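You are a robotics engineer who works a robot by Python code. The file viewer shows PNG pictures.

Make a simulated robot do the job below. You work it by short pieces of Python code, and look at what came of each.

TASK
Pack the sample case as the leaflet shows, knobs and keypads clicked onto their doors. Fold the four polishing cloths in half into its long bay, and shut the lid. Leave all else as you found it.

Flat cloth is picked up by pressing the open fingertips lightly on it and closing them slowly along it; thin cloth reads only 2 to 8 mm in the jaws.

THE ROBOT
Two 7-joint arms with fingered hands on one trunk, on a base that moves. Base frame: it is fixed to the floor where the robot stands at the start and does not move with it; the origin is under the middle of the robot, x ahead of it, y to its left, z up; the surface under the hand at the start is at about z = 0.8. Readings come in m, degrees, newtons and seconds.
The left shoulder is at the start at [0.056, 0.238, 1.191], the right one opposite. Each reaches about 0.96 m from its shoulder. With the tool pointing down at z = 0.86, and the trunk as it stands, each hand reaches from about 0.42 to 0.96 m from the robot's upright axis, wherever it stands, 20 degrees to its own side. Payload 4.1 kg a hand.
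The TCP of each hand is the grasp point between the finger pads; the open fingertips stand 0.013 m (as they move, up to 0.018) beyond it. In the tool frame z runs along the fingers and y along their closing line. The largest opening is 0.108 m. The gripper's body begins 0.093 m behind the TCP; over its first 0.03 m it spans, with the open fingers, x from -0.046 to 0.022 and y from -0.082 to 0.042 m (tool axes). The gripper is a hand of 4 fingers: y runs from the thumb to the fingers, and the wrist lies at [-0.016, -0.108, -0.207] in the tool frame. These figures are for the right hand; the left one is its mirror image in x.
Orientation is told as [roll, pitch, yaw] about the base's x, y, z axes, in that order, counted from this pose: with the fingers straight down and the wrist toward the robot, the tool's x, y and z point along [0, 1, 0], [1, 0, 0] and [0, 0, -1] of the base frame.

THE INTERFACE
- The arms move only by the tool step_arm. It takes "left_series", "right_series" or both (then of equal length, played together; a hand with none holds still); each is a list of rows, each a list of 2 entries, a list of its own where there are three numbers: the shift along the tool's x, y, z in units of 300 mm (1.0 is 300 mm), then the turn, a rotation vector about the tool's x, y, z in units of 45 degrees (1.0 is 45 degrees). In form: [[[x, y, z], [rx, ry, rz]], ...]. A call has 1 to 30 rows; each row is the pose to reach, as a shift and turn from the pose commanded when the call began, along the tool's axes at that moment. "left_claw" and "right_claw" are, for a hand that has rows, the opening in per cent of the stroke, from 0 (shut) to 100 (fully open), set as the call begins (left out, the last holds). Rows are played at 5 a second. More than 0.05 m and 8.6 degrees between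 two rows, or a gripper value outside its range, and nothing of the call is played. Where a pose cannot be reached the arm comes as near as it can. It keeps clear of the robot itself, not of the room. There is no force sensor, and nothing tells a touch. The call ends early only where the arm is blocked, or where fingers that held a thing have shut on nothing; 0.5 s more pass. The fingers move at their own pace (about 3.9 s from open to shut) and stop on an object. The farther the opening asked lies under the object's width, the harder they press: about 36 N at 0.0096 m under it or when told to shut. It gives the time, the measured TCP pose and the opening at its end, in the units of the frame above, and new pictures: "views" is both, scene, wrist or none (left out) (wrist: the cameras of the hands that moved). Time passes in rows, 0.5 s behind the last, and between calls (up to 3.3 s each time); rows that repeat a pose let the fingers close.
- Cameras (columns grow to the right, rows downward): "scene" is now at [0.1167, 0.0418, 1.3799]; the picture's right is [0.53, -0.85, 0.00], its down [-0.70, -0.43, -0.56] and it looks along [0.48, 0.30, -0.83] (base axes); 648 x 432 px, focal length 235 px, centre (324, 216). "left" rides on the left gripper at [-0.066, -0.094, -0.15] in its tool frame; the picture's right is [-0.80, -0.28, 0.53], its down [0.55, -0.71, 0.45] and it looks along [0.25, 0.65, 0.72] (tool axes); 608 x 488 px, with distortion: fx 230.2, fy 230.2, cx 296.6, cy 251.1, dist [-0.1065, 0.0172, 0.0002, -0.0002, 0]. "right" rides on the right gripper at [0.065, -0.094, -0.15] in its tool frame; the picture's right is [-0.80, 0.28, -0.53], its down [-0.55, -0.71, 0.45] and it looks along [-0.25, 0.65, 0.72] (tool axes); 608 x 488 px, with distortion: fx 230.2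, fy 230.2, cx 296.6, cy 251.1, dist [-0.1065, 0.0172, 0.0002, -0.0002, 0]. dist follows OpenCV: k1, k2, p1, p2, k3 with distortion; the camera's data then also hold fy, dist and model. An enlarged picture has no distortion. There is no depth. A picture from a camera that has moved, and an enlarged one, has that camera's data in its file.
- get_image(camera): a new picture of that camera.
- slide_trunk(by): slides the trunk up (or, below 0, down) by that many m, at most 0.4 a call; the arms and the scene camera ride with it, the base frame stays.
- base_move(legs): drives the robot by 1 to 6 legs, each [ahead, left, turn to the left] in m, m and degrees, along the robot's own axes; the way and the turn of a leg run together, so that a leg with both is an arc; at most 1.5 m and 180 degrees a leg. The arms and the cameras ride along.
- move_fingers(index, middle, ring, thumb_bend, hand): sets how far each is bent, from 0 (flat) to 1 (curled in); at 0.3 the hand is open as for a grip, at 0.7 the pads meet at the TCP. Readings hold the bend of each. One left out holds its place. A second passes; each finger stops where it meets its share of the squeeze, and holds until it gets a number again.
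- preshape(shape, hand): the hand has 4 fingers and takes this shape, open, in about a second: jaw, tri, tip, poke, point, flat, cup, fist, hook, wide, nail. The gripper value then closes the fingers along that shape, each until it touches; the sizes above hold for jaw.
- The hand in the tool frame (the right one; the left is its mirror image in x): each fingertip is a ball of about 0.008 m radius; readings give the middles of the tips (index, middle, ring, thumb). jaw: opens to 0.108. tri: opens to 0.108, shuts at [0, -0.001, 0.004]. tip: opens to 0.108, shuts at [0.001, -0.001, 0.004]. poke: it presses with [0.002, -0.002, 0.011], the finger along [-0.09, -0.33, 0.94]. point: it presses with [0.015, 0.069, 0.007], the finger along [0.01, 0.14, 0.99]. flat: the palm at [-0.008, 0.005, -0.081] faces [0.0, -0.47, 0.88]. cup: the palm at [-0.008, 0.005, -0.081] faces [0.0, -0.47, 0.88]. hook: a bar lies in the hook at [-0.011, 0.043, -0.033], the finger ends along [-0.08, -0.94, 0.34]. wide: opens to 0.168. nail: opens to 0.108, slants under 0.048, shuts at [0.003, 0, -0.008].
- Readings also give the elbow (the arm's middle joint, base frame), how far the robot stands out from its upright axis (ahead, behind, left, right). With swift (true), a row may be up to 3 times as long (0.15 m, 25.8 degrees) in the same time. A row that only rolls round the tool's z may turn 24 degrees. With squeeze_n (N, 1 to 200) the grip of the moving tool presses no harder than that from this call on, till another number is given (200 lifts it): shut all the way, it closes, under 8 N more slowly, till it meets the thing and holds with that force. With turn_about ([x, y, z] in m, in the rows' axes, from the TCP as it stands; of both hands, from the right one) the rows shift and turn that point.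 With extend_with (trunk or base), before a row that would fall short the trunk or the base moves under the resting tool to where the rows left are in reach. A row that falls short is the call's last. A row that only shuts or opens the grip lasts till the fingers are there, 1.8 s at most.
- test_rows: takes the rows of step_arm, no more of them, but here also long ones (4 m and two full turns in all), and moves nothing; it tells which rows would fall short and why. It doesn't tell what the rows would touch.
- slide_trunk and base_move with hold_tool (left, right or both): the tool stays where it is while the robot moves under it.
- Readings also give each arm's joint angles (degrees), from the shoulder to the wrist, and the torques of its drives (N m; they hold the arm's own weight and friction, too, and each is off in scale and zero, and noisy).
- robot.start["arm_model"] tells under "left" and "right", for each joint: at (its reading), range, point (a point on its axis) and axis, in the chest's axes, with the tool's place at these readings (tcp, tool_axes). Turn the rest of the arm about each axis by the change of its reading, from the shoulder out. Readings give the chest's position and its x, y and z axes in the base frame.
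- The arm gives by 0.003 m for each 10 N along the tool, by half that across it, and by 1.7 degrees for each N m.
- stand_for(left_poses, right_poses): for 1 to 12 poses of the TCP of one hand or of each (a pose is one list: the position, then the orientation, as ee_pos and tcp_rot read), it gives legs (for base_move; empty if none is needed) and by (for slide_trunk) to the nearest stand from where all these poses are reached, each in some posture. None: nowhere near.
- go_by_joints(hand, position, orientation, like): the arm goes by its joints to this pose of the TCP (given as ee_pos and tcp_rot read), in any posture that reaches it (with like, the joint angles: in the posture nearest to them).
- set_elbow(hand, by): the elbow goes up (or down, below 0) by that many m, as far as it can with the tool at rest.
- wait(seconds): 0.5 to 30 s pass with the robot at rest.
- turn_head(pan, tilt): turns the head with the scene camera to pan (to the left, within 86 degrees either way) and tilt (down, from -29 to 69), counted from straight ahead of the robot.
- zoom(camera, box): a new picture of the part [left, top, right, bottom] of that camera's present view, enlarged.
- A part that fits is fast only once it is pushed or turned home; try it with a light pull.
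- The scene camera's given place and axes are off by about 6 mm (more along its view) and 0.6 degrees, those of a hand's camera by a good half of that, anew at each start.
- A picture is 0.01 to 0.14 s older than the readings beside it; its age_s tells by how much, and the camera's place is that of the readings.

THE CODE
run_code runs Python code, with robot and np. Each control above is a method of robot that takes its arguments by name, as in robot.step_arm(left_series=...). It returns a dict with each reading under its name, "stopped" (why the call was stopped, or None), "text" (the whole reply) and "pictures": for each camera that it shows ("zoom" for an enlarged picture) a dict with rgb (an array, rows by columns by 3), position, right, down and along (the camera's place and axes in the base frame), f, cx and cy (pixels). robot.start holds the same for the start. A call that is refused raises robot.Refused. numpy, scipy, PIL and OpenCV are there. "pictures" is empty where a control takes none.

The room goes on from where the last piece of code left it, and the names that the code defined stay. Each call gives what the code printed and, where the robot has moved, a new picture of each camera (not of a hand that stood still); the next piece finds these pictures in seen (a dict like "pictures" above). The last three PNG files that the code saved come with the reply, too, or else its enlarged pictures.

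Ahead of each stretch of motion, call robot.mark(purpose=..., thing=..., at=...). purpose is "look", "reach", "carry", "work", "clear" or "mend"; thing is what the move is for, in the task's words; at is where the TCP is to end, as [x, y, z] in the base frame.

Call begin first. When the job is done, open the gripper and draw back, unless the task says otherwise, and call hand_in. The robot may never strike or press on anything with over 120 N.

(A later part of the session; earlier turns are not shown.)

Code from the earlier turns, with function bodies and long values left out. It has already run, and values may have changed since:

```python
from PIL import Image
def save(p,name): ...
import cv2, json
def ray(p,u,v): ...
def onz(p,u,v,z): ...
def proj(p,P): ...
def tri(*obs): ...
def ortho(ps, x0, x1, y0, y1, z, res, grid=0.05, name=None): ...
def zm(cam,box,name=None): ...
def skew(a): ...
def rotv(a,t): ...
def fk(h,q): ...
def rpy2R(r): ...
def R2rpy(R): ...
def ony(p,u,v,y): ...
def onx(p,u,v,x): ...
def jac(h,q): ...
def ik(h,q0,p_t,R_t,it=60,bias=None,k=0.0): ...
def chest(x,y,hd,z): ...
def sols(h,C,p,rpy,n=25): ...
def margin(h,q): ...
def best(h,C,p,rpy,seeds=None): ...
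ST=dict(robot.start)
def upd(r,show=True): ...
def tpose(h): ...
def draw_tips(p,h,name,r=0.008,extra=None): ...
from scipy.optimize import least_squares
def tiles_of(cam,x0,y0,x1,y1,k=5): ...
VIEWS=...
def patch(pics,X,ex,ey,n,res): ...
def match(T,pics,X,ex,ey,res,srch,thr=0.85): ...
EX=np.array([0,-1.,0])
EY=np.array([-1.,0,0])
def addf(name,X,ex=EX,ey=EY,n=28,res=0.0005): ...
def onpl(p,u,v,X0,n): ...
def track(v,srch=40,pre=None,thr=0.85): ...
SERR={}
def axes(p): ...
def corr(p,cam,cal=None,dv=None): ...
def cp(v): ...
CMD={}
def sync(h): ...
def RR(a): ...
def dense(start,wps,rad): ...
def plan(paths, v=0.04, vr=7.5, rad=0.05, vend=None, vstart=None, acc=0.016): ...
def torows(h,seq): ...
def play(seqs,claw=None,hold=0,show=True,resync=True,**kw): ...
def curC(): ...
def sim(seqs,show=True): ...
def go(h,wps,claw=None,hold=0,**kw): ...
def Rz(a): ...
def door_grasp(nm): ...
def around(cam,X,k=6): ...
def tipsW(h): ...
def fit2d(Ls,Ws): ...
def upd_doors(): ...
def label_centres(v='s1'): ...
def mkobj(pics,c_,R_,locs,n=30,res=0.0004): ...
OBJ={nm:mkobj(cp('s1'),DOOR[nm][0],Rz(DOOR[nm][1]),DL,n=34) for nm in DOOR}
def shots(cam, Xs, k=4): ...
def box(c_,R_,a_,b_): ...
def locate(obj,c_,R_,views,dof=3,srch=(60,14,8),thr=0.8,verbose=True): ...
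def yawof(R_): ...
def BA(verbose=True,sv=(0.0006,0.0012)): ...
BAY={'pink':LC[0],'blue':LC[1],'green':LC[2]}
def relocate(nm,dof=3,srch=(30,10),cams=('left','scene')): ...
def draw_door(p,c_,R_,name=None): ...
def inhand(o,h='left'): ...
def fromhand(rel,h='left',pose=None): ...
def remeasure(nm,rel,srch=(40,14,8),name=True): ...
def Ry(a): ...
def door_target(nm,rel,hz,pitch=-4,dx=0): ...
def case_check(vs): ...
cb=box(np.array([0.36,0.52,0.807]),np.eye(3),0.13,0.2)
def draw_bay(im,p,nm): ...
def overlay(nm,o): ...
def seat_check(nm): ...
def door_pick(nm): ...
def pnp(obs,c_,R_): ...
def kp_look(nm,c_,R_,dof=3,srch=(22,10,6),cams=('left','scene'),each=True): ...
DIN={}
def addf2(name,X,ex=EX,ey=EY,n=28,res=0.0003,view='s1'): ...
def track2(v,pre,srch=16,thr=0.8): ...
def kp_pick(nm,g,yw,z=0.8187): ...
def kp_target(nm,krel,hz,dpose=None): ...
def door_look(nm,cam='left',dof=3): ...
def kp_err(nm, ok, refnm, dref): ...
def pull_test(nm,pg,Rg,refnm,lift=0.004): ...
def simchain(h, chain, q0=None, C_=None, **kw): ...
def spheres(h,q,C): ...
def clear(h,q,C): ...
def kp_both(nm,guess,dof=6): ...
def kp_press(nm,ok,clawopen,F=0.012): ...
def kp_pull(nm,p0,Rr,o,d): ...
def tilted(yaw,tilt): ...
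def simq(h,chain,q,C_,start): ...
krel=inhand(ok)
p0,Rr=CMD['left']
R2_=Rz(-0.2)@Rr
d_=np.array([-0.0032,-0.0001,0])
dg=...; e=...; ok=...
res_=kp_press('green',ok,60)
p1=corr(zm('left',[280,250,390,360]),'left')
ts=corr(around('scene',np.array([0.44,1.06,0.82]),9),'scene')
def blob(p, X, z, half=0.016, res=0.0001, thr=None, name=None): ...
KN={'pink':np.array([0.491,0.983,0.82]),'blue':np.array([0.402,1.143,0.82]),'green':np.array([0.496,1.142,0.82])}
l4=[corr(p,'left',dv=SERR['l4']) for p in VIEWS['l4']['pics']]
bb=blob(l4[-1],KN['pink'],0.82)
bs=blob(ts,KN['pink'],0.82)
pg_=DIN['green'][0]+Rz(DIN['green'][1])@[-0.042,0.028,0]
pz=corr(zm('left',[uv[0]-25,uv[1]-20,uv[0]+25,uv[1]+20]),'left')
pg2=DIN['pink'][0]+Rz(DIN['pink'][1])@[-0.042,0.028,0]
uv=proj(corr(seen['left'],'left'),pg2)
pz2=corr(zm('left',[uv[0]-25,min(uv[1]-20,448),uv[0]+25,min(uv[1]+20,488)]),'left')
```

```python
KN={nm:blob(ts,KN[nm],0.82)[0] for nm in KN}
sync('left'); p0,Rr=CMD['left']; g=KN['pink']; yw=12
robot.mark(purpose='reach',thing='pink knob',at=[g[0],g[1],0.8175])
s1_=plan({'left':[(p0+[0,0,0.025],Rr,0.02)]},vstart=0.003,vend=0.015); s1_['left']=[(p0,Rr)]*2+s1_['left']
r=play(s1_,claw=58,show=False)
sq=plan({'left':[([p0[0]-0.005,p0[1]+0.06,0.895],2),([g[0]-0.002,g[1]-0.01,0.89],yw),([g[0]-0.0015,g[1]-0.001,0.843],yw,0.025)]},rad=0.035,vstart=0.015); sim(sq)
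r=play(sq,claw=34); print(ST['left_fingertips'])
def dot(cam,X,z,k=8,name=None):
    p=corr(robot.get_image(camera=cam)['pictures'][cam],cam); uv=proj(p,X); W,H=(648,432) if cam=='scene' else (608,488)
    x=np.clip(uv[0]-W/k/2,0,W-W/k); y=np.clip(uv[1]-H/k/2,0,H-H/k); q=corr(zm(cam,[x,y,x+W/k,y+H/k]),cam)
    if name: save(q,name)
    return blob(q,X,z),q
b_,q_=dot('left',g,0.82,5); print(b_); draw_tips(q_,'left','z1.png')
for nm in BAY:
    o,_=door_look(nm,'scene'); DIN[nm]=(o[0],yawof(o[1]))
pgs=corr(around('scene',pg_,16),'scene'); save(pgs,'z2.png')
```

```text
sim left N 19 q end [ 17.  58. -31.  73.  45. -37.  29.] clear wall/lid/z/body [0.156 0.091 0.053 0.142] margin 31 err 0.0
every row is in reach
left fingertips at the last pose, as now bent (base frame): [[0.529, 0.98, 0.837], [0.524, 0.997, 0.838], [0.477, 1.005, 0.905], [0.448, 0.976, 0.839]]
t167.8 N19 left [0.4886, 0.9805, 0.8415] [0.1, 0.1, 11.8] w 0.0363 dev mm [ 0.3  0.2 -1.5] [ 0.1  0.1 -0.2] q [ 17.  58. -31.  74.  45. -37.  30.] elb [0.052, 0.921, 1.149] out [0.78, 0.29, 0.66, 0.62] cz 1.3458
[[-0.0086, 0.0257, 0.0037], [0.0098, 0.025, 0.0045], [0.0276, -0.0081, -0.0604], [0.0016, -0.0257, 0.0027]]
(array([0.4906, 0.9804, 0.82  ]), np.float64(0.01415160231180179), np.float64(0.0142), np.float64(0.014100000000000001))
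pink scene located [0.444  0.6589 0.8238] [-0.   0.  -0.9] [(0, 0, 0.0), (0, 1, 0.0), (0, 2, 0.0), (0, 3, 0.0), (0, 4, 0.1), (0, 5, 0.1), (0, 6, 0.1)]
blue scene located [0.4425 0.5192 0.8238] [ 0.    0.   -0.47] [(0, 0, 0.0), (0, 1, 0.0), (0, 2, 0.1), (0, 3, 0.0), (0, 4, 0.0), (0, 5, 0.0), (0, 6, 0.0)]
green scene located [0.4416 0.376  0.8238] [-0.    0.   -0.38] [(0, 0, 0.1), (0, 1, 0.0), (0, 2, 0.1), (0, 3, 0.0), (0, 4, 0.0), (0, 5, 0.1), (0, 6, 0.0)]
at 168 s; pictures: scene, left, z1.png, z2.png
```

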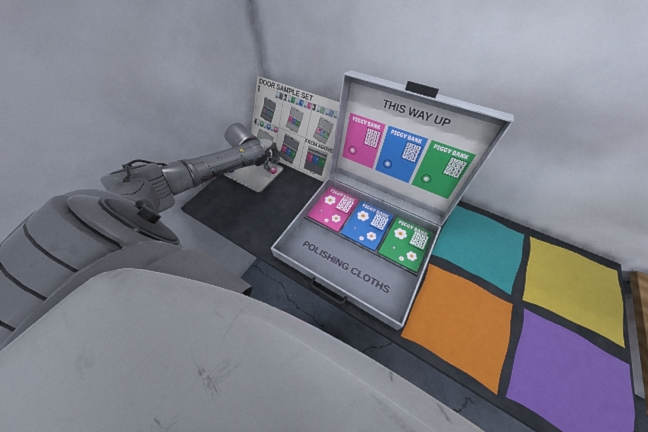

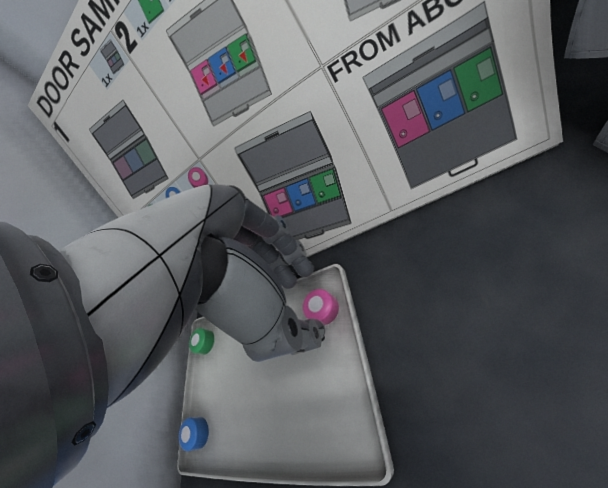

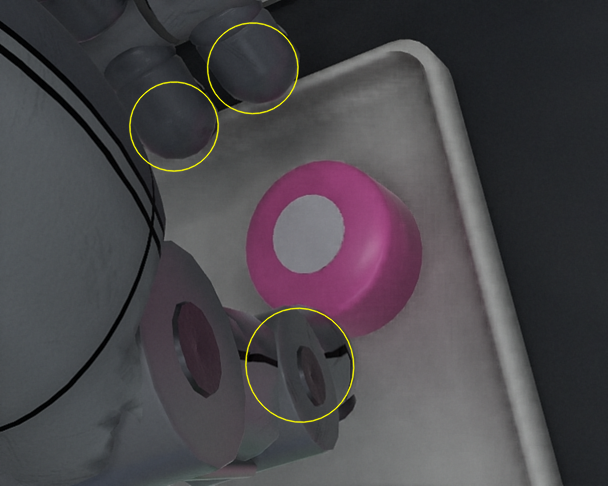

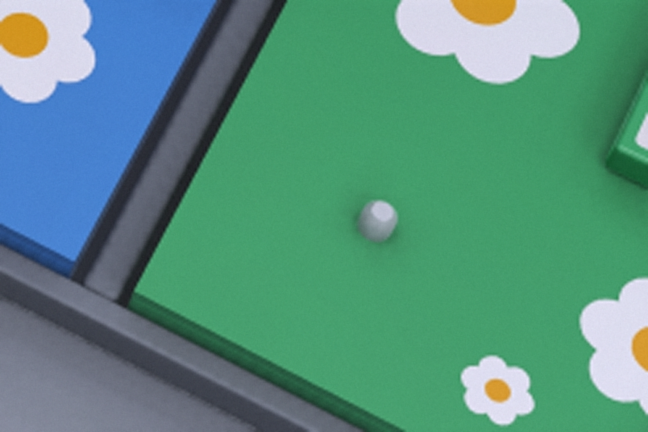

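```python
pz_=dict(pz); pz_['position']=pz['position']+[0.0005,0.0002,0]
X,e=tri((pz_,122,290),(pgs,381,211)); PEG=Rz(-DIN['green'][1])@(X-DIN['green'][0]); print('peg top in door frame',PEG,e)
print('base',Rz(-DIN['green'][1])@(onz(pz_,186,283,0.8238)-DIN['green'][0]))
g=b_[0]+Rz(yw)@[-0.0012,-0.0005,0]; sync('left')
r=go('left',[([g[0],g[1],0.833],yw),([g[0],g[1],0.8178],yw)],v=0.011,rad=0.003)
if abs(ST['left_ee_pos'][2]-0.8178)<0.002:
    r=play({'left':[CMD['left']]},claw=10,squeeze_n=25); print(ST['left_fingertips'])
    robot.mark(purpose='carry',thing='pink knob',at=list(DIN['pink'][0]+[-0.042,0.028,0.015]))
    p0,Rr=CMD['left']; go('left',[(p0+[0,0,0.025],Rr)],v=0.012,vend=0.008); print(ST['left_fingertips'])
    zt=ST['left_ee_pos'][2]+0.0022
    b1,q1=dot('left',np.r_[g[:2],zt],zt,7,'z1.png'); b2,q2=dot('scene',np.r_[g[:2],zt],zt,14,'z2.png'); print(b1,b2)
    if b1 and b2: print(tri((q1,*proj(q1,b1[0])),(q2,*proj(q2,b2[0]))))
```

```text
peg top in door frame [-0.0419  0.0283  0.0065] [0.0002, 0.0002]
base [-0.0419  0.0282 -0.    ]
t168.9 N3 left [0.4891, 0.9788, 0.8187] [-0.3, 0.0, 12.2] w 0.0362 dev mm [-0.4 -0.8  0.9] [-0.3 -0.1  0.2] q [ 18.  55. -32.  70.  44. -35.  29.] elb [0.058, 0.91, 1.137] out [0.78, 0.29, 0.66, 0.62] cz 1.3459
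t170.2 N1 left [0.4893, 0.9789, 0.8185] [-0.3, 0.0, 12.3] w 0.0188 dev mm [-0.2 -0.7  0.7] [-0.3 -0.1  0.3] q [ 18.  55. -32.  70.  44. -35.  29.] elb [0.058, 0.91, 1.137] out [0.78, 0.29, 0.66, 0.62] cz 1.3458
[[-0.0096, 0.0165, 0.0039], [0.0089, 0.0183, 0.0049], [0.0267, -0.0076, -0.064], [0.001, -0.018, 0.0029]]
t171.3 N3 left [0.489, 0.9789, 0.8434] [-0.3, 0.0, 12.3] w 0.0185 dev mm [-0.5 -0.7  0.6] [-0.3 -0.1  0.3] q [ 17.  58. -30.  74.  44. -38.  30.] elb [0.051, 0.921, 1.148] out [0.78, 0.29, 0.66, 0.62] cz 1.3458
[[-0.0099, 0.0179, 0.0045], [0.0089, 0.0183, 0.0049], [0.0274, -0.0051, -0.0703], [0.001, -0.018, 0.0029]]
(array([0.4908, 0.9799, 0.8456]), np.float64(0.013979156102066848), np.float64(0.014), np.float64(0.014)) None
at 171 s; pictures: scene, left, z1.png, z2.png
```

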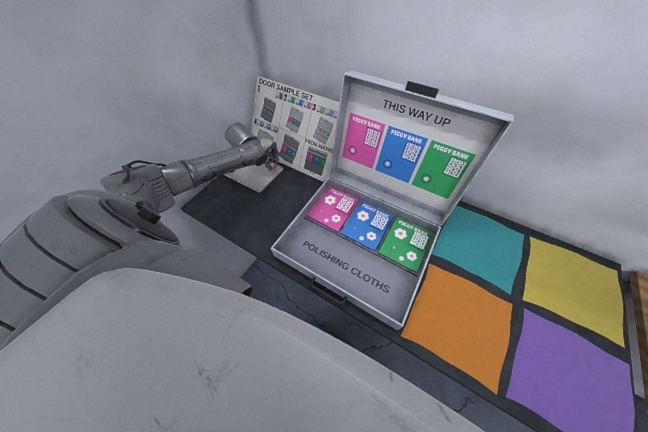

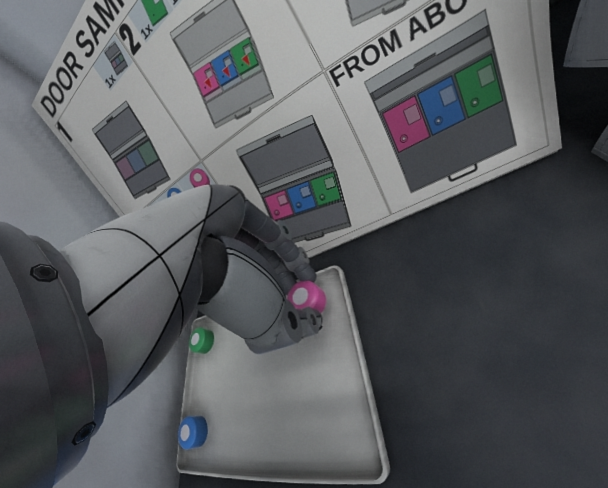

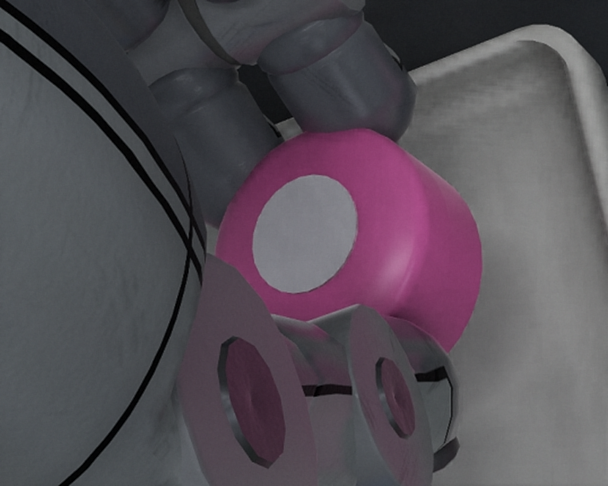

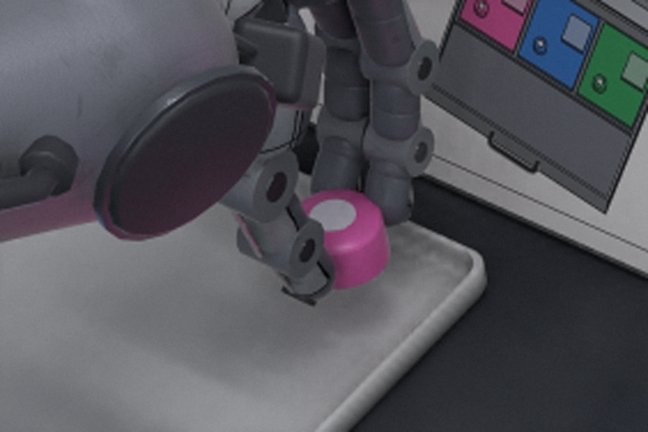

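```python
def draw_knob(p,top,ax=np.array([0,0,1.]),name=None,peg=None,r=0.0142):
    im=np.ascontiguousarray(np.asarray(p['rgb']).astype(np.uint8)).copy(); a_=np.cross(ax,[1,0,0]); a_/=np.linalg.norm(a_); b2_=np.cross(ax,a_); th=np.linspace(0,2*np.pi,60)[:,None]; cir=a_*np.cos(th)+b2_*np.sin(th)
    for dz,rr,col in((0,0.0071,(255,255,0)),(-0.0035,r,(255,255,0)),(-0.017,r,(0,255,0))):
        cv2.polylines(im,[(proj(p,top+ax*dz+rr*cir)*16).astype(np.int32)],True,col,1,cv2.LINE_AA,4)
    if peg is not None:
        c2=np.c_[np.cos(th),np.sin(th),0*th]
        for dz,rr in((0,0.004),(0.0065,0.0023)): cv2.polylines(im,[(proj(p,peg+[0,0,dz]+rr*c2)*16).astype(np.int32)],True,(0,255,255),1,cv2.LINE_AA,4)
    if name: Image.fromarray(im).save(name)
X,e=tri((q1,*proj(q1,b1[0])),(q2,333,214)); print(X,e)
top=onz(q1,*proj(q1,b1[0]),0.8445)
draw_knob(q_,b_[0],name='z1.png'); draw_knob(q1,top,name='z2.png'); draw_knob(q2,top,name='z3.png')
```

```text
[0.4902 0.9796 0.8464] [0.0003, 0.0003]
at 171 s; pictures: z1.png, z2.png, z3.png
```

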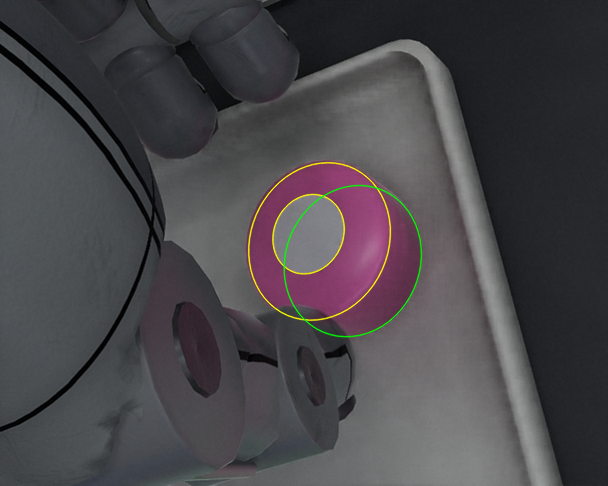

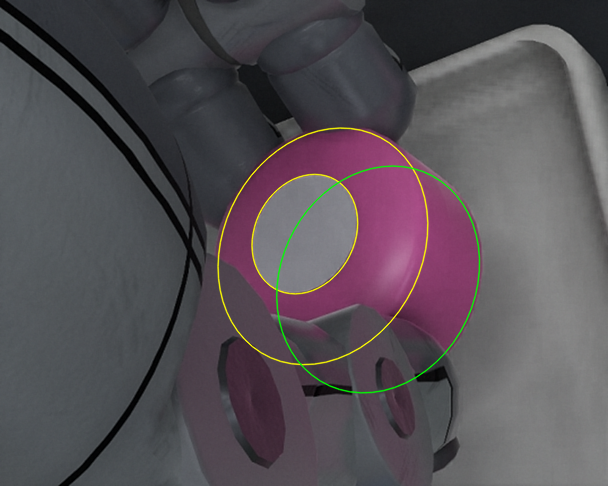

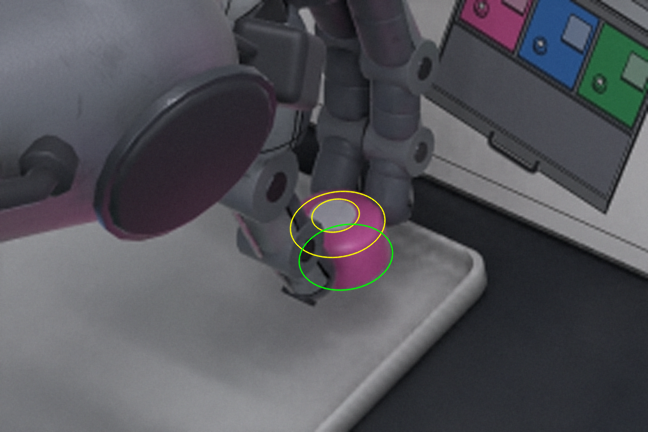

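```python
PEGL=np.array([-0.0419,0.0283,0])
def pegW(nm,offs=np.zeros(3)): return DIN[nm][0]+Rz(DIN[nm][1])@PEGL+offs
top=onz(q1,*proj(q1,b1[0]),0.8448); t_,R_=tpose('left'); nrel=(R_.T@(top-t_),R_.T@[0,0,1.]); print(nrel)
Rt=Rz(-12)@R_; pt=pegW('pink')+[0,0,0.0275]-Rt@nrel[0]; sync('left'); p0,Rr=CMD['left']
sq=plan({'left':[([p0[0]-0.003,p0[1]-0.025,0.895],Rr),([pt[0],pt[1]+0.004,0.895],Rt),(pt,Rt,0.02)]},rad=0.03); sim(sq)
r=play(sq)
def knob_err(nm,nrel,name='z1.png'):
    t_,R_=tpose('left'); top=t_+R_@nrel[0]; b,q=dot('left',top,top[2],7); 
    if b: top=b[0]
    d,_=door_look(nm); 
    # offset of this picture, taken at the flowers
    l_=np.array([-0.05,-0.02,0]); offs=(d[0]+d[1]@l_)-(DIN[nm][0]+Rz(DIN[nm][1])@l_) if d else np.zeros(3)
    pg=pegW(nm,offs); e=pg-top; print('dot',b,'offs',np.round(offs*1e3,1),'to go mm',np.round(e*1e3,1)); draw_knob(q,top,name=name,peg=pg); return e,top
e,top=knob_err('pink',nrel)
b2,q2=dot('scene',top,top[2],14); draw_knob(q2,top,name='z2.png',peg=pegW('pink'))
```

```text
(array([ 0.0009,  0.0025, -0.0014]), array([-0.0052,  0.    , -1.    ]))
sim left N 12 q end [  6.  46. -37. 112.  11. -60.  53.] clear wall/lid/z/body [0.163 0.145 0.06  0.221] margin 27 err 0.0002
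every row is in reach
left fingertips at the last pose, as now bent (base frame): [[0.417, 0.679, 0.844], [0.417, 0.697, 0.843], [0.394, 0.715, 0.919], [0.381, 0.688, 0.845]]
t174.9 N12 left [0.3997, 0.688, 0.8481] [0.1, -0.1, 0.1] w 0.0184 dev mm [-0.3  1.1 -1.8] [ 0.4 -0.1 -0.2] q [  6.  47. -38. 112.  11. -60.  53.] elb [-0.004, 0.877, 1.074] out [0.78, 0.29, 0.59, 0.62] cz 1.3457
pink left located [0.4444 0.6586 0.8238] [ 0.  -0.  -0.9] [(0, 3, 0.0), (0, 4, 0.0), (0, 6, 0.0)]
dot (array([0.4023, 0.6889, 0.8495]), np.float64(0.014118724557258603), np.float64(0.0143), np.float64(0.014100000000000001)) offs [ 0.5 -0.3 -0. ] to go mm [  0.7  -1.4 -25.7]
at 175 s; pictures: scene, left, z1.png, z2.png
```

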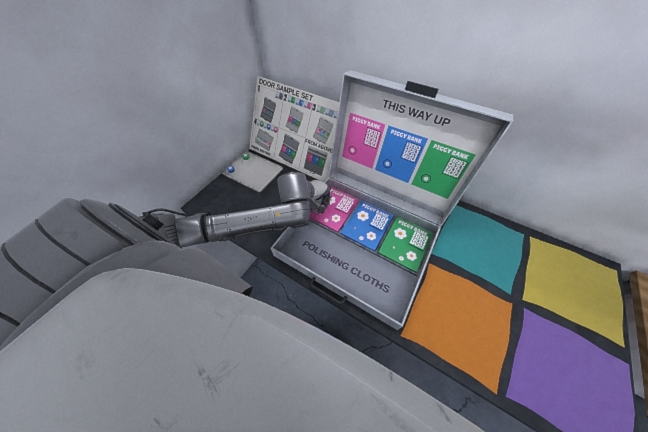

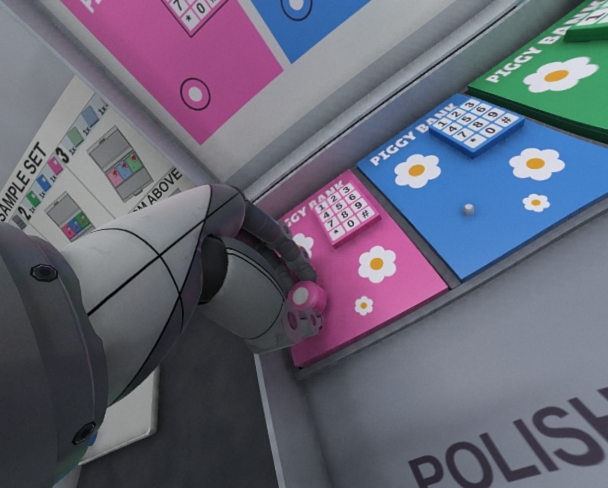

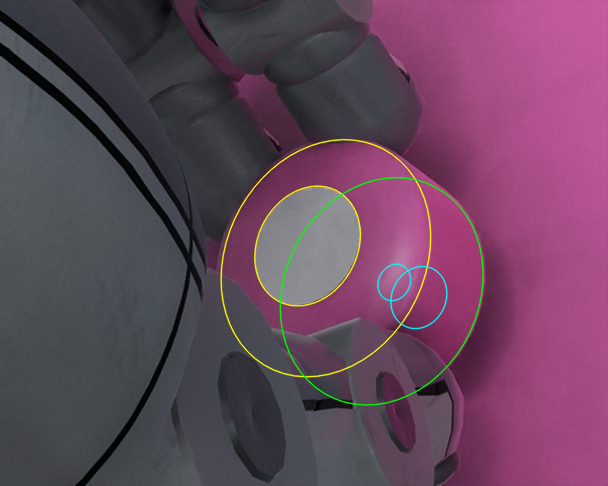

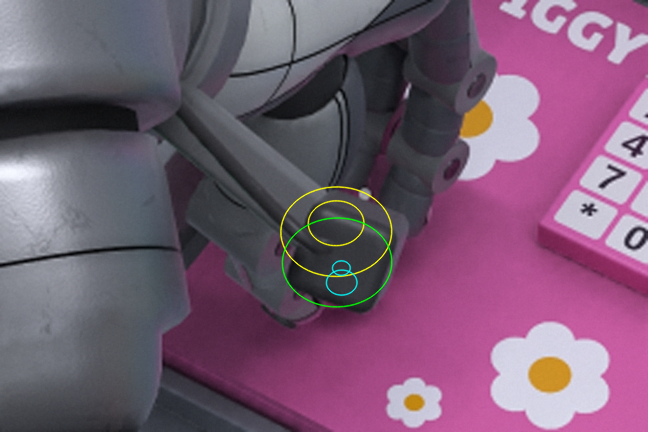

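```python
sync('left'); p0,Rr=CMD['left']; d_=np.r_[e[:2],0]
robot.mark(purpose='work',thing='pink knob',at=list(np.r_[(p0+d_)[:2],0.8394]))
r=play({'left':[(np.r_[(p0+d_)[:2],z],Rr) for z in(p0[2]-0.0005,0.846,0.843,0.840,0.8385)]})
e,top=knob_err('pink',nrel); print(ST['left_fingertips'])
```

```text
t176.4 N5 left [0.4002, 0.6866, 0.8394] [0.1, -0.1, 0.1] w 0.0184 dev mm [-0.2  0.   0.9] [0. 0. 0.] q [  6.  46. -38. 111.  10. -60.  53.] elb [-0.004, 0.873, 1.07] out [0.78, 0.29, 0.58, 0.62] cz 1.3457
pink left located [0.4438 0.6583 0.8238] [ 0.   -0.   -0.59] [(0, 3, 0.0), (0, 4, 0.1), (0, 6, 0.1)]
dot (array([0.4027, 0.6876, 0.8408]), np.float64(0.014129542123312896), np.float64(0.0143), np.float64(0.014100000000000001)) offs [-0.1 -0.8 -0. ] to go mm [ -0.3  -0.6 -17. ]
[[-0.0101, 0.0171, 0.0042], [0.0089, 0.0183, 0.0049], [0.0274, -0.0051, -0.0703], [0.001, -0.018, 0.0029]]
at 176 s; pictures: scene, left, z1.png
```

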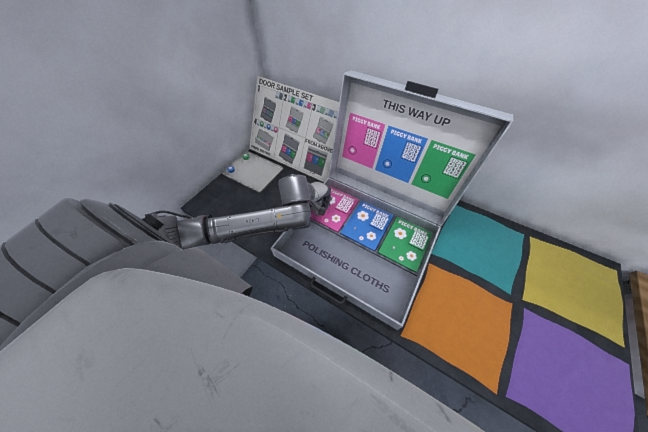

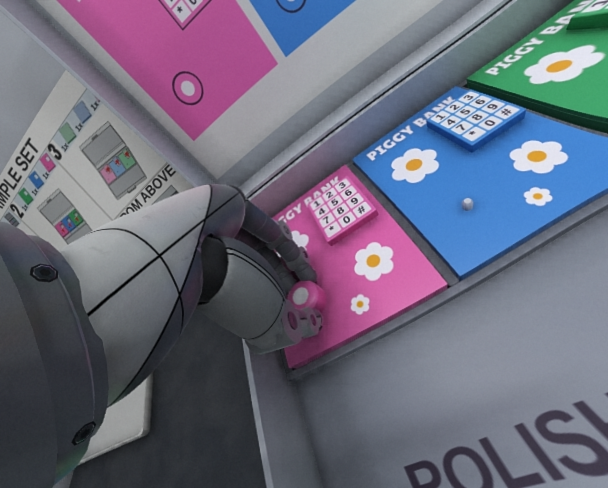

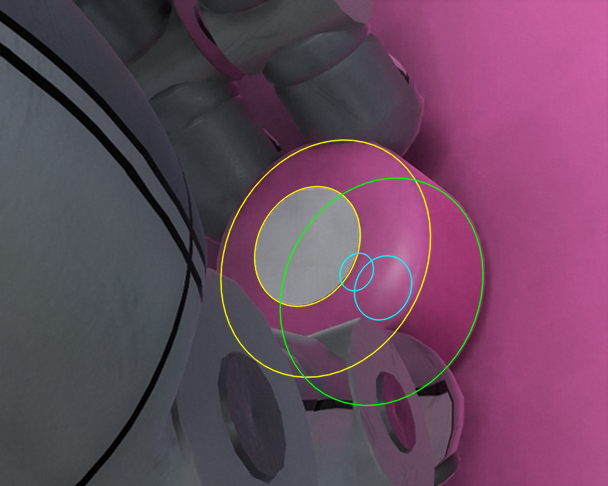

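```python
p0,Rr=CMD['left']
r=play({'left':[(np.r_[p0[:2],z],Rr) for z in(0.8385,0.836,0.8335,0.831,0.829,0.829)]},claw=0,squeeze_n=36); print(ST['left_fingertips'])
e,top=knob_err('pink',nrel,'z2.png')
def door4(nm):
    c_,y_=DIN[nm]; vv=[shots(cm,box(c_,np.eye(3),0.10,0.08),4 if cm!='scene' else 6) for cm in('left','scene')]
    return locate(OBJ[nm],c_,Rz(y_),vv,dof=6,srch=(20,8))
d0=door4('pink'); zp=ST['left_ee_pos'][2]
r=play({'left':[(np.r_[p0[:2],z],Rr) for z in(0.834,zp+0.001,zp+0.0035,zp+0.0055)]}); print(ST['left_fingertips'])
d1=door4('pink'); e,top=knob_err('pink',nrel,'z3.png')
print('door at the peg rose mm',((d1[0]+d1[1]@PEGL)-(d0[0]+d0[1]@PEGL))[2]*1e3)
```

```text
t178.1 N6 left [0.4017, 0.693, 0.8357] [0.4, -0.7, 0.3] w 0.0152 dev mm [1.3 6.4 6.7] [ 0.3 -0.6  0.2] q [  6.  46. -38. 110.   9. -58.  52.] elb [-0.006, 0.872, 1.069] out [0.78, 0.29, 0.58, 0.62] cz 1.3458
[[-0.0094, 0.0193, 0.0044], [0.0102, 0.0058, 0.0002], [0.0274, -0.0051, -0.0703], [0.0001, -0.0168, 0.0015]]
pink left located [0.4447 0.6572 0.8238] [ 0.   -0.   -0.24] [(0, 3, 0.1), (0, 4, 0.1), (0, 6, 0.0)]
dot (array([0.4056, 0.6863, 0.8371]), np.float64(0.014901442098059247), np.float64(0.0149), np.float64(0.015000000000000001)) offs [ 1.  -2.2 -0. ] to go mm [ -2.1  -0.6 -13.3]
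located [0.4441 0.6572 0.8245] [-0.07  0.15 -0.23] [(0, 3, 0.1), (0, 4, 0.4), (0, 6, 0.2), (1, 3, 0.2), (1, 4, 0.1), (1, 5, 0.1), (1, 6, 0.1)]
t179.4 N4 left [0.3993, 0.6904, 0.8421] [0.4, -0.1, 0.2] w 0.014 dev mm [-1.1  3.8  0.9] [0.3 0.  0.1] q [  6.  46. -38. 111.  10. -60.  52.] elb [-0.005, 0.874, 1.071] out [0.78, 0.29, 0.59, 0.62] cz 1.3457
[[-0.0063, 0.0236, 0.0052], [0.0111, -0.0039, -0.0059], [0.0274, -0.0051, -0.0703], [-0.0003, -0.0134, 0.0005]]
located [0.4459 0.657  0.8272] [ 2.49 -0.15 -0.26] [(0, 3, 0.2), (0, 4, 0.3), (0, 6, 0.3), (1, 3, 0.3), (1, 4, 0.1), (1, 5, 0.1), (1, 6, 0.2)]
pink left located [0.4476 0.6565 0.8238] [ 0.   -0.   -0.98] [(0, 3, 0.0), (0, 4, 0.0)]
dot (array([0.4079, 0.6837, 0.8435]), np.float64(0.014816181353769583), np.float64(0.015300000000000001), np.float64(0.0145)) offs [ 3.6 -2.2 -0. ] to go mm [ -1.8   1.8 -19.7]
door at the peg rose mm 3.749554638689867
at 179 s; pictures: scene, left, z2.png, z3.png
```

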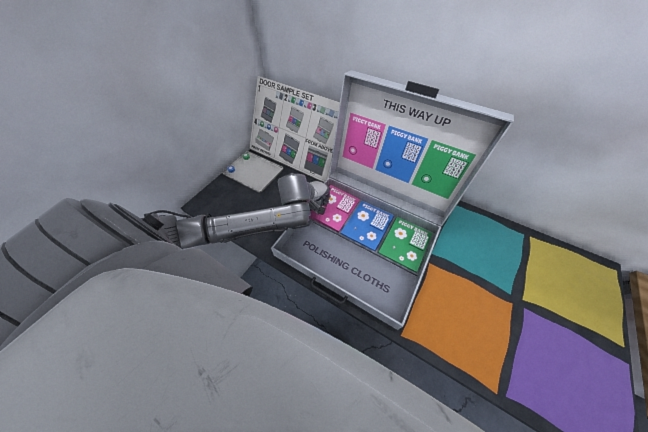

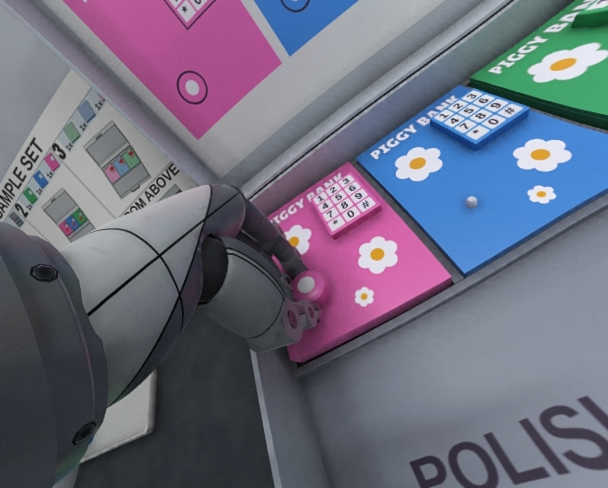

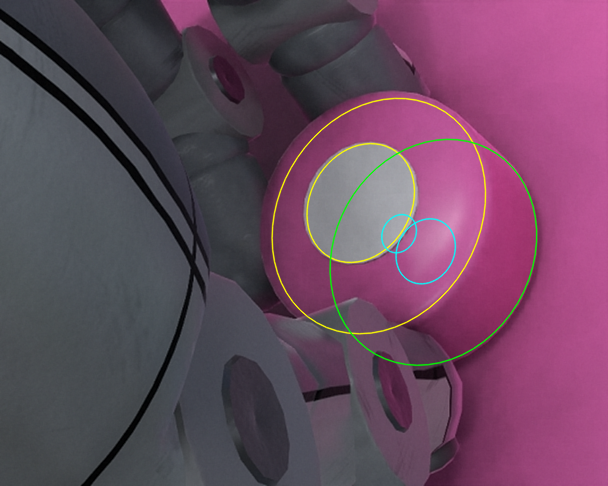

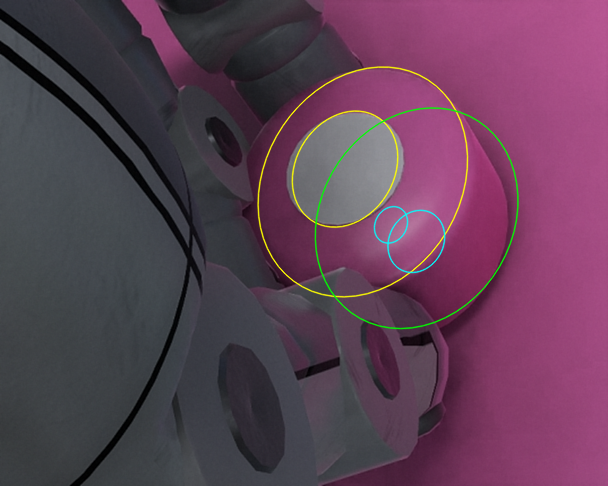

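```python
p0,Rr=CMD['left']
robot.mark(purpose='mend',thing='pink knob',at=[p0[0],p0[1],0.862])
r=play({'left':[(np.r_[p0[:2],z],Rr) for z in(0.840,0.8385,0.8385,0.8385,0.8385,0.8385)]},claw=40,squeeze_n=12); print(ST['left_fingertips'])
r=go('left',[(np.r_[p0[:2],0.862],Rr)],v=0.01)
d1=door4('pink'); 
o,_=door_look('blue','scene'); o,_=door_look('green','scene'); print(DIN)
pg=d1[0]+d1[1]@PEGL; b,q=dot('left',pg+[0,0,0.017],pg[2]+0.017,7); print(b,pg); draw_knob(q,pg+[0,0,0.017],name='z1.png',peg=pg)
b2,q2=dot('scene',pg+[0,0,0.017],pg[2]+0.017,14); print(b2); draw_knob(q2,pg+[0,0,0.017],name='z2.png',peg=pg)
case_check([shots('left',cb,3),shots('scene',cb,5)])
```

```text
t181.1 N6 left [0.4002, 0.6863, 0.8393] [0.1, -0.1, 0.1] w 0.0449 dev mm [-0.2 -0.3  0.8] [0. 0. 0.] q [  6.  46. -38. 111.  10. -60.  52.] elb [-0.005, 0.872, 1.069] out [0.78, 0.29, 0.58, 0.62] cz 1.3457
[[-0.01, 0.0321, 0.0038], [0.0097, 0.0289, 0.0044], [0.0275, -0.0086, -0.0604], [0.002, -0.0303, 0.003]]
t182.1 N3 left [0.4004, 0.6863, 0.8626] [0.1, -0.1, 0.1] w 0.0439 dev mm [ 0.  -0.3  0.6] [-0. -0.  0.] q [  7.  47. -37. 114.  12. -62.  52.] elb [-0.001, 0.879, 1.077] out [0.78, 0.29, 0.59, 0.62] cz 1.3457
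located [0.4453 0.6573 0.8247] [-0.28  0.04 -0.26] [(0, 3, 0.3), (0, 4, 0.5), (0, 6, 0.3), (1, 3, 0.4), (1, 4, 0.2), (1, 6, 0.3)]
blue scene located [0.4424 0.5192 0.8238] [ 0.    0.   -0.48] [(0, 0, 0.1), (0, 1, 0.0), (0, 2, 0.1), (0, 3, 0.0), (0, 4, 0.0), (0, 5, 0.0), (0, 6, 0.0)]
green scene located [0.4415 0.3759 0.8238] [-0.    0.   -0.38] [(0, 0, 0.0), (0, 1, 0.0), (0, 2, 0.1), (0, 3, 0.1), (0, 4, 0.1), (0, 5, 0.1), (0, 6, 0.0)]
{'pink': (array([0.444 , 0.6589, 0.8238]), np.float64(-0.8958857933157837)), 'blue': (array([0.4425, 0.5192, 0.8238]), np.float64(-0.4746241374563777)), 'green': (array([0.4416, 0.376 , 0.8238]), np.float64(-0.38071241741012196))}
None [0.4035 0.6858 0.8246]
(array([0.3941, 0.7016, 0.8416]), np.float64(0.00011283791670955126), np.float64(0.0001), np.float64(0.0001))
left case shift mm []
scene case shift mm [[0.4, -0.3], [0.4, -0.4], [0.4, -0.3], [0.4, -0.4], [0.4, -0.3]]
at 182 s; pictures: scene, left, z1.png, z2.png
```

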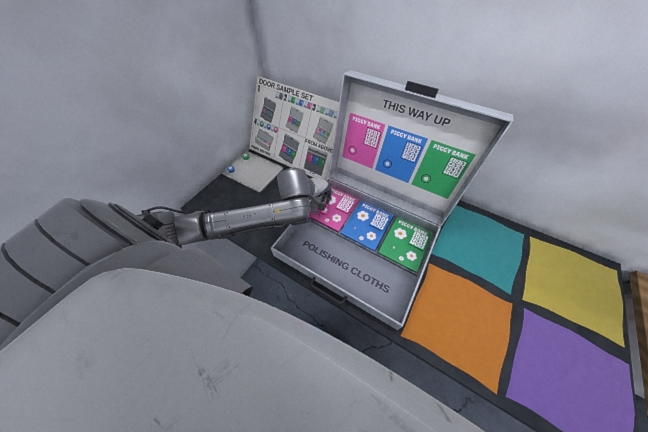

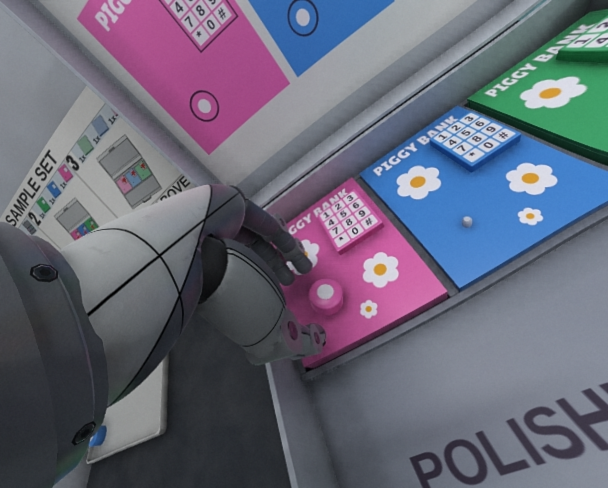

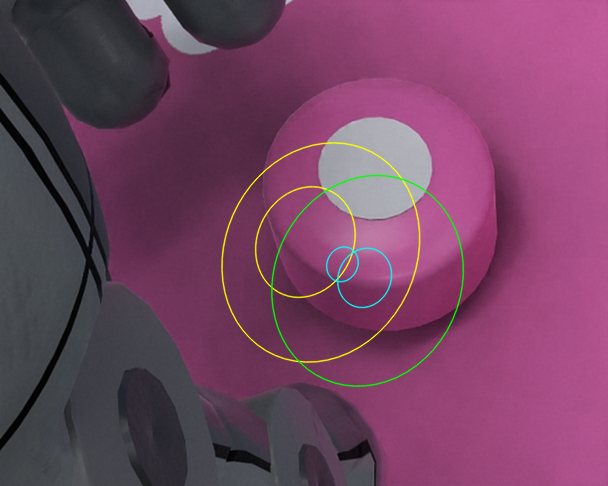

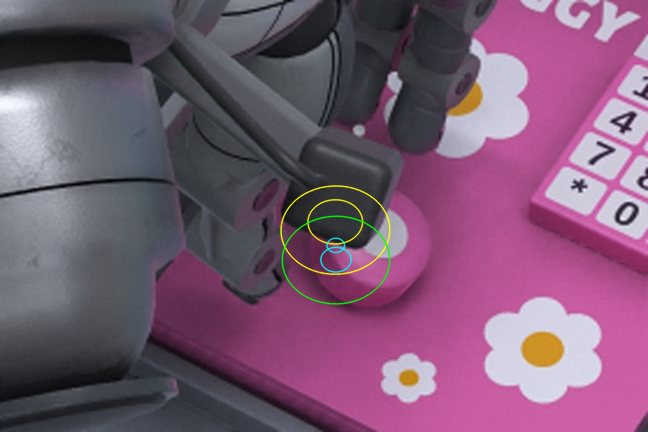

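```python
def dot_pts(q,seed):
    hsv=cv2.cvtColor(cv2.GaussianBlur(np.asarray(q['rgb']).astype(np.uint8),(0,0),1.2),cv2.COLOR_RGB2HSV); m=(hsv[...,1]<80).astype(np.uint8)
    k,lab=cv2.connectedComponents(m); cs,_=cv2.findContours((lab==lab[int(seed[1]),int(seed[0])]).astype(np.uint8),cv2.RETR_EXTERNAL,cv2.CHAIN_APPROX_NONE); return max(cs,key=len)[::6,0].astype(float)
def fit_knob(obs,top,ax):
    # obs: (pic, points, dz, radius, weight)
    rr=[(np.array([ray(p,*uv)[1] for uv in pts]),p['position'],dz,r_,w_) for p,pts,dz,r_,w_ in obs]
    def un(x): a_=ax+np.r_[x[3:],0]; return top+x[:3],a_/np.linalg.norm(a_)
    def f(x):
        t_,a_=un(x); out=[]
        for D,o,dz,r_,w_ in rr:
            c_=t_+a_*dz; X=o+D*(((c_-o)@a_)/(D@a_))[:,None]; out.append((np.linalg.norm(X-c_,axis=1)-r_)*w_/0.0002)
        return np.concatenate(out)
    s=least_squares(f,np.zeros(5),x_scale=[.001]*3+[.02]*2,loss='soft_l1'); t_,a_=un(s.x); print('knob top',t_,'axis',a_,'tilt',round(np.degrees(np.arccos(a_[2])),1),'rms',round(np.sqrt(np.mean(s.fun**2)),2)); return t_,a_
kt,ka=fit_knob([(q,dot_pts(q,(375,168)),0,0.00705,0.5),(q,[(497,232),(480,280),(440,318),(390,331),(340,321),(303,294)],-0.017,0.0142,1),(q2,[(407,233),(402,247),(390,257),(378,259),(398,214)],0,0.00708,0.5),(q2,[(370,306),(345,303),(400,296),(418,277)],-0.017,0.0142,0.5)],pg+[0.008,-0.006,0.018],np.array([0.25,-0.2,0.95]))
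draw_knob(q,kt,ka,'z1.png',pg); draw_knob(q2,kt,ka,'z2.png',pg); print('bottom centre',kt-0.017*ka,'peg',pg)
```

```text
knob top [0.406  0.6729 0.8438] axis [-0.0164 -0.3632  0.9316] tilt 21.3 rms 0.77
bottom centre [0.4063 0.6791 0.828 ] peg [0.4035 0.6858 0.8246]
at 182 s; pictures: z1.png, z2.png
```

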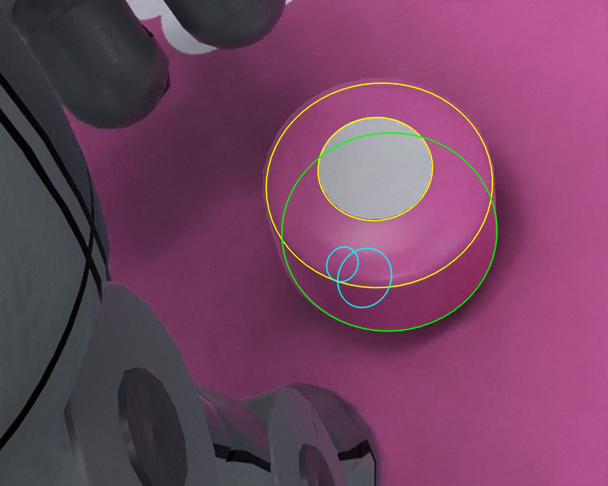

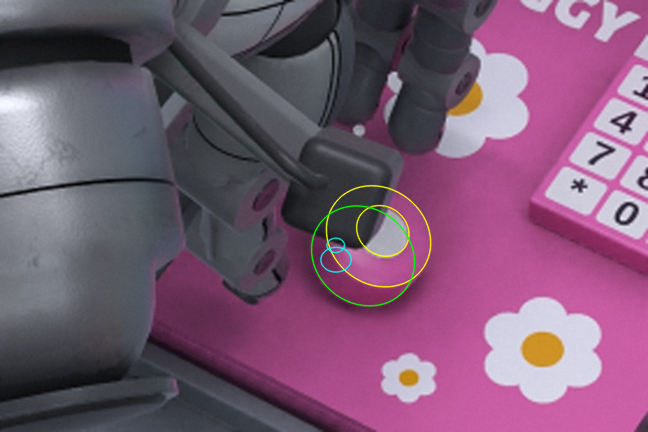

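```python
kt2=kt+[-0.0007,-0.0004,0.001]; Rk=tilted(0,21.3); print(Rk[:,2],-ka)
gp=kt2+Rk@np.array([0,-0.002,0.0012]); sync('left')
robot.mark(purpose='mend',thing='pink knob',at=list(gp))
r=go('left',[(gp-Rk[:,2]*0.012,Rk),(gp,Rk,0.006)],rad=0.004,v=0.03)
r=play({'left':[CMD['left']]},claw=10,squeeze_n=12); print(ST['left_fingertips'])
o,_=door_look('pink','scene')
if o: DIN['pink']=(o[0],yawof(o[1]))
t_,R_=tpose('left'); nrel=(R_.T@(kt2-t_),R_.T@ka)
Rt=RR(0); pt=pegW('pink')+[0,0,0.0285]-Rt@nrel[0]
r=go('left',[(gp+[0,0.001,0.009],tilted(0,16)),(pt,Rt)],rad=0.004,v=0.03)
t_,R_=tpose('left'); top=t_+R_@nrel[0]; b,q=dot('left',top,top[2],7); print(b,nrel,ST['left_fingertips']); draw_knob(q,b[0] if b else top,name='z1.png',peg=pegW('pink'))
```

```text
[ 0.      0.3633 -0.9317] [ 0.0164  0.3632 -0.9316]
t183.8 N7 left [0.4027, 0.6728, 0.8436] [21.2, 0.1, 0.2] w 0.0439 dev mm [-0.6 -0.1 -0.1] [-0.1  0.1  0.2] q [ 13.  40. -48. 109.  -6. -79.  52.] elb [0.038, 0.836, 1.052] out [0.78, 0.29, 0.54, 0.62] cz 1.3455
t185.3 N1 left [0.4027, 0.6725, 0.8439] [21.2, 0.1, 0.1] w 0.0215 dev mm [-0.6 -0.4  0.2] [-0.1  0.1  0.1] q [ 13.  40. -48. 109.  -6. -79.  52.] elb [0.038, 0.836, 1.052] out [0.78, 0.29, 0.54, 0.62] cz 1.3455
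[[-0.0082, 0.017, 0.0046], [0.0092, 0.0184, 0.0044], [0.0267, -0.0083, -0.0657], [0.0005, -0.0203, 0.003]]
pink scene locate: too few 0
t187.0 N6 left [0.3996, 0.6877, 0.8516] [-0.4, -0.1, 0.0] w 0.0219 dev mm [-0.3  0.2  0.1] [-0.4 -0.1 -0. ] q [  7.  48. -38. 113.  12. -60.  53.] elb [-0.003, 0.88, 1.078] out [0.78, 0.29, 0.59, 0.62] cz 1.3455
(array([0.3999, 0.6879, 0.8524]), np.float64(0.014189339984966578), np.float64(0.0142), np.float64(0.0143)) (array([ 0.0003,  0.0026, -0.0008]), array([-0.0017, -0.0187, -0.9998])) [[-0.0082, 0.017, 0.0038], [0.0092, 0.0184, 0.0044], [0.0272, -0.0041, -0.0711], [0.0005, -0.0203, 0.003]]
at 187 s; pictures: scene, left, z1.png
```

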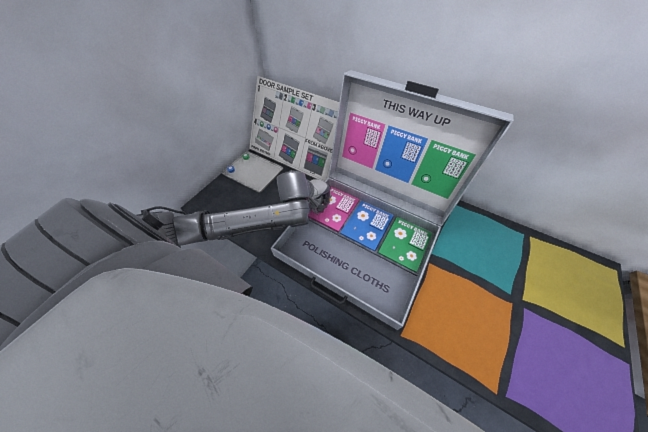

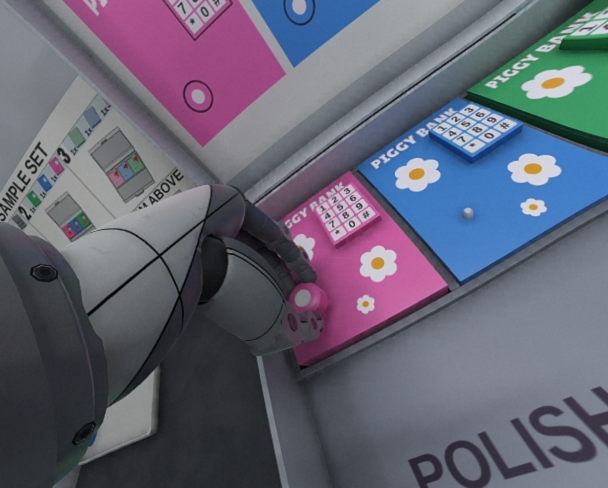

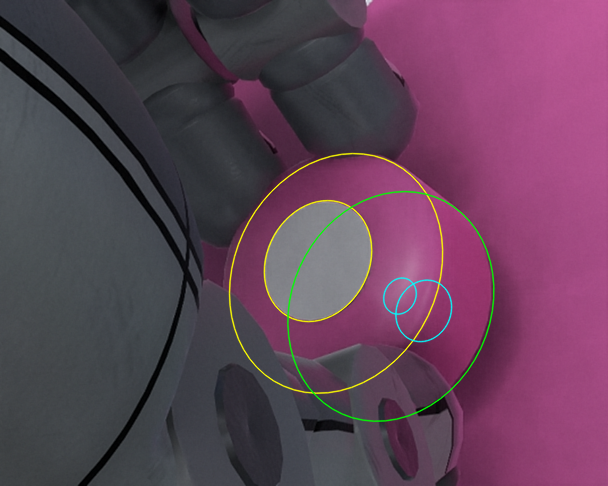

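```python
def knob_err(nm,nrel,name='z1.png'):
    t_,R_=tpose('left'); top=t_+R_@nrel[0]; b,q=dot('left',top,top[2],7)
    if b: top=b[0]
    d,_=door_look(nm); pg=d[0]+d[1]@PEGL; e=pg-top; print('dot',b,'to go mm',np.round(e*1e3,1)); draw_knob(q,top,name=name,peg=pg); return e,top,d
e,top,d=knob_err('pink',nrel); DIN['pink']=(d[0],yawof(d[1]))
sync('left'); p0,Rr=CMD['left']; d_=np.r_[e[:2],0]; zh=p0[2]+e[2]+0.017; print('home z',zh)
robot.mark(purpose='work',thing='pink knob',at=list(np.r_[(p0+d_)[:2],zh]))
r=play({'left':[(np.r_[(p0+d_)[:2],z],Rr) for z in(p0[2]-0.001,zh+0.0075,zh+0.005,zh+0.002,zh)]})
e,top,d=knob_err('pink',nrel,'z2.png')
if ST['left_ee_pos'][2]-zh<0.0025:
    sync('left'); p0,Rr=CMD['left']; PN=p0.copy()
    play({'left':[(p0,Rr),(p0,Rr),(p0+[0,0,0.008],Rr),(p0+[0,0,0.016],Rr),(p0+[0,0,0.02],Rr)]},claw=34)
    d,_=door_look('pink'); pg=d[0]+d[1]@PEGL
    b,q=dot('left',pg+[0,0,0.017],pg[2]+0.017,7); print(b,pg); draw_knob(q,pg+[0,0,0.017],name='z3.png',peg=pg)
    if b:
        o_,d_=ray(q,*proj(q,b[0])); s_=((pg-o_)[:2]@d_[:2])/(d_[:2]@d_[:2]); print('height if centred',(o_+s_*d_-pg)*1e3)
```

```text
pink left located [0.4461 0.6575 0.8238] [ 0.   -0.   -0.26] [(0, 3, 0.0), (0, 4, 0.1), (0, 6, 0.1)]
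dot (array([0.3999, 0.6879, 0.8524]), np.float64(0.014192031693230375), np.float64(0.0142), np.float64(0.0143)) to go mm [  4.4  -1.9 -28.6]
home z 0.8399970634158582
t188.5 N5 left [0.404, 0.6857, 0.8411] [-0.3, -0.1, 0.0] w 0.0219 dev mm [-0.  -0.1  1.1] [ 0.1 -0.   0. ] q [  7.  46. -38. 110.  11. -59.  53.] elb [-0.0, 0.874, 1.073] out [0.78, 0.29, 0.59, 0.62] cz 1.3455
pink left located [0.4461 0.6573 0.8238] [ 0.   -0.   -0.31] [(0, 3, 0.0), (0, 4, 0.0), (0, 6, 0.0)]
dot (array([0.4044, 0.6859, 0.8419]), np.float64(0.014114665832555546), np.float64(0.014100000000000001), np.float64(0.0142)) to go mm [ -0.   -0.1 -18.1]
t190.9 N5 left [0.4044, 0.6849, 0.8596] [-0.3, -0.1, 0.0] w 0.0362 dev mm [ 0.4 -0.8 -1.5] [0. 0. 0.] q [  7.  47. -38. 113.  12. -62.  53.] elb [0.003, 0.88, 1.078] out [0.78, 0.29, 0.59, 0.62] cz 1.3455
pink left located [0.4461 0.6574 0.8238] [ 0.   -0.   -0.28] [(0, 3, 0.0), (0, 4, 0.0), (0, 6, 0.1)]
(array([0.4051, 0.6865, 0.8408]), np.float64(0.014181261794738822), np.float64(0.0142), np.float64(0.0142)) [0.4043 0.6859 0.8238]
height if centred [-0.0349  0.0512 18.4418]
at 191 s; pictures: scene, left, z1.png, z2.png, z3.png
```

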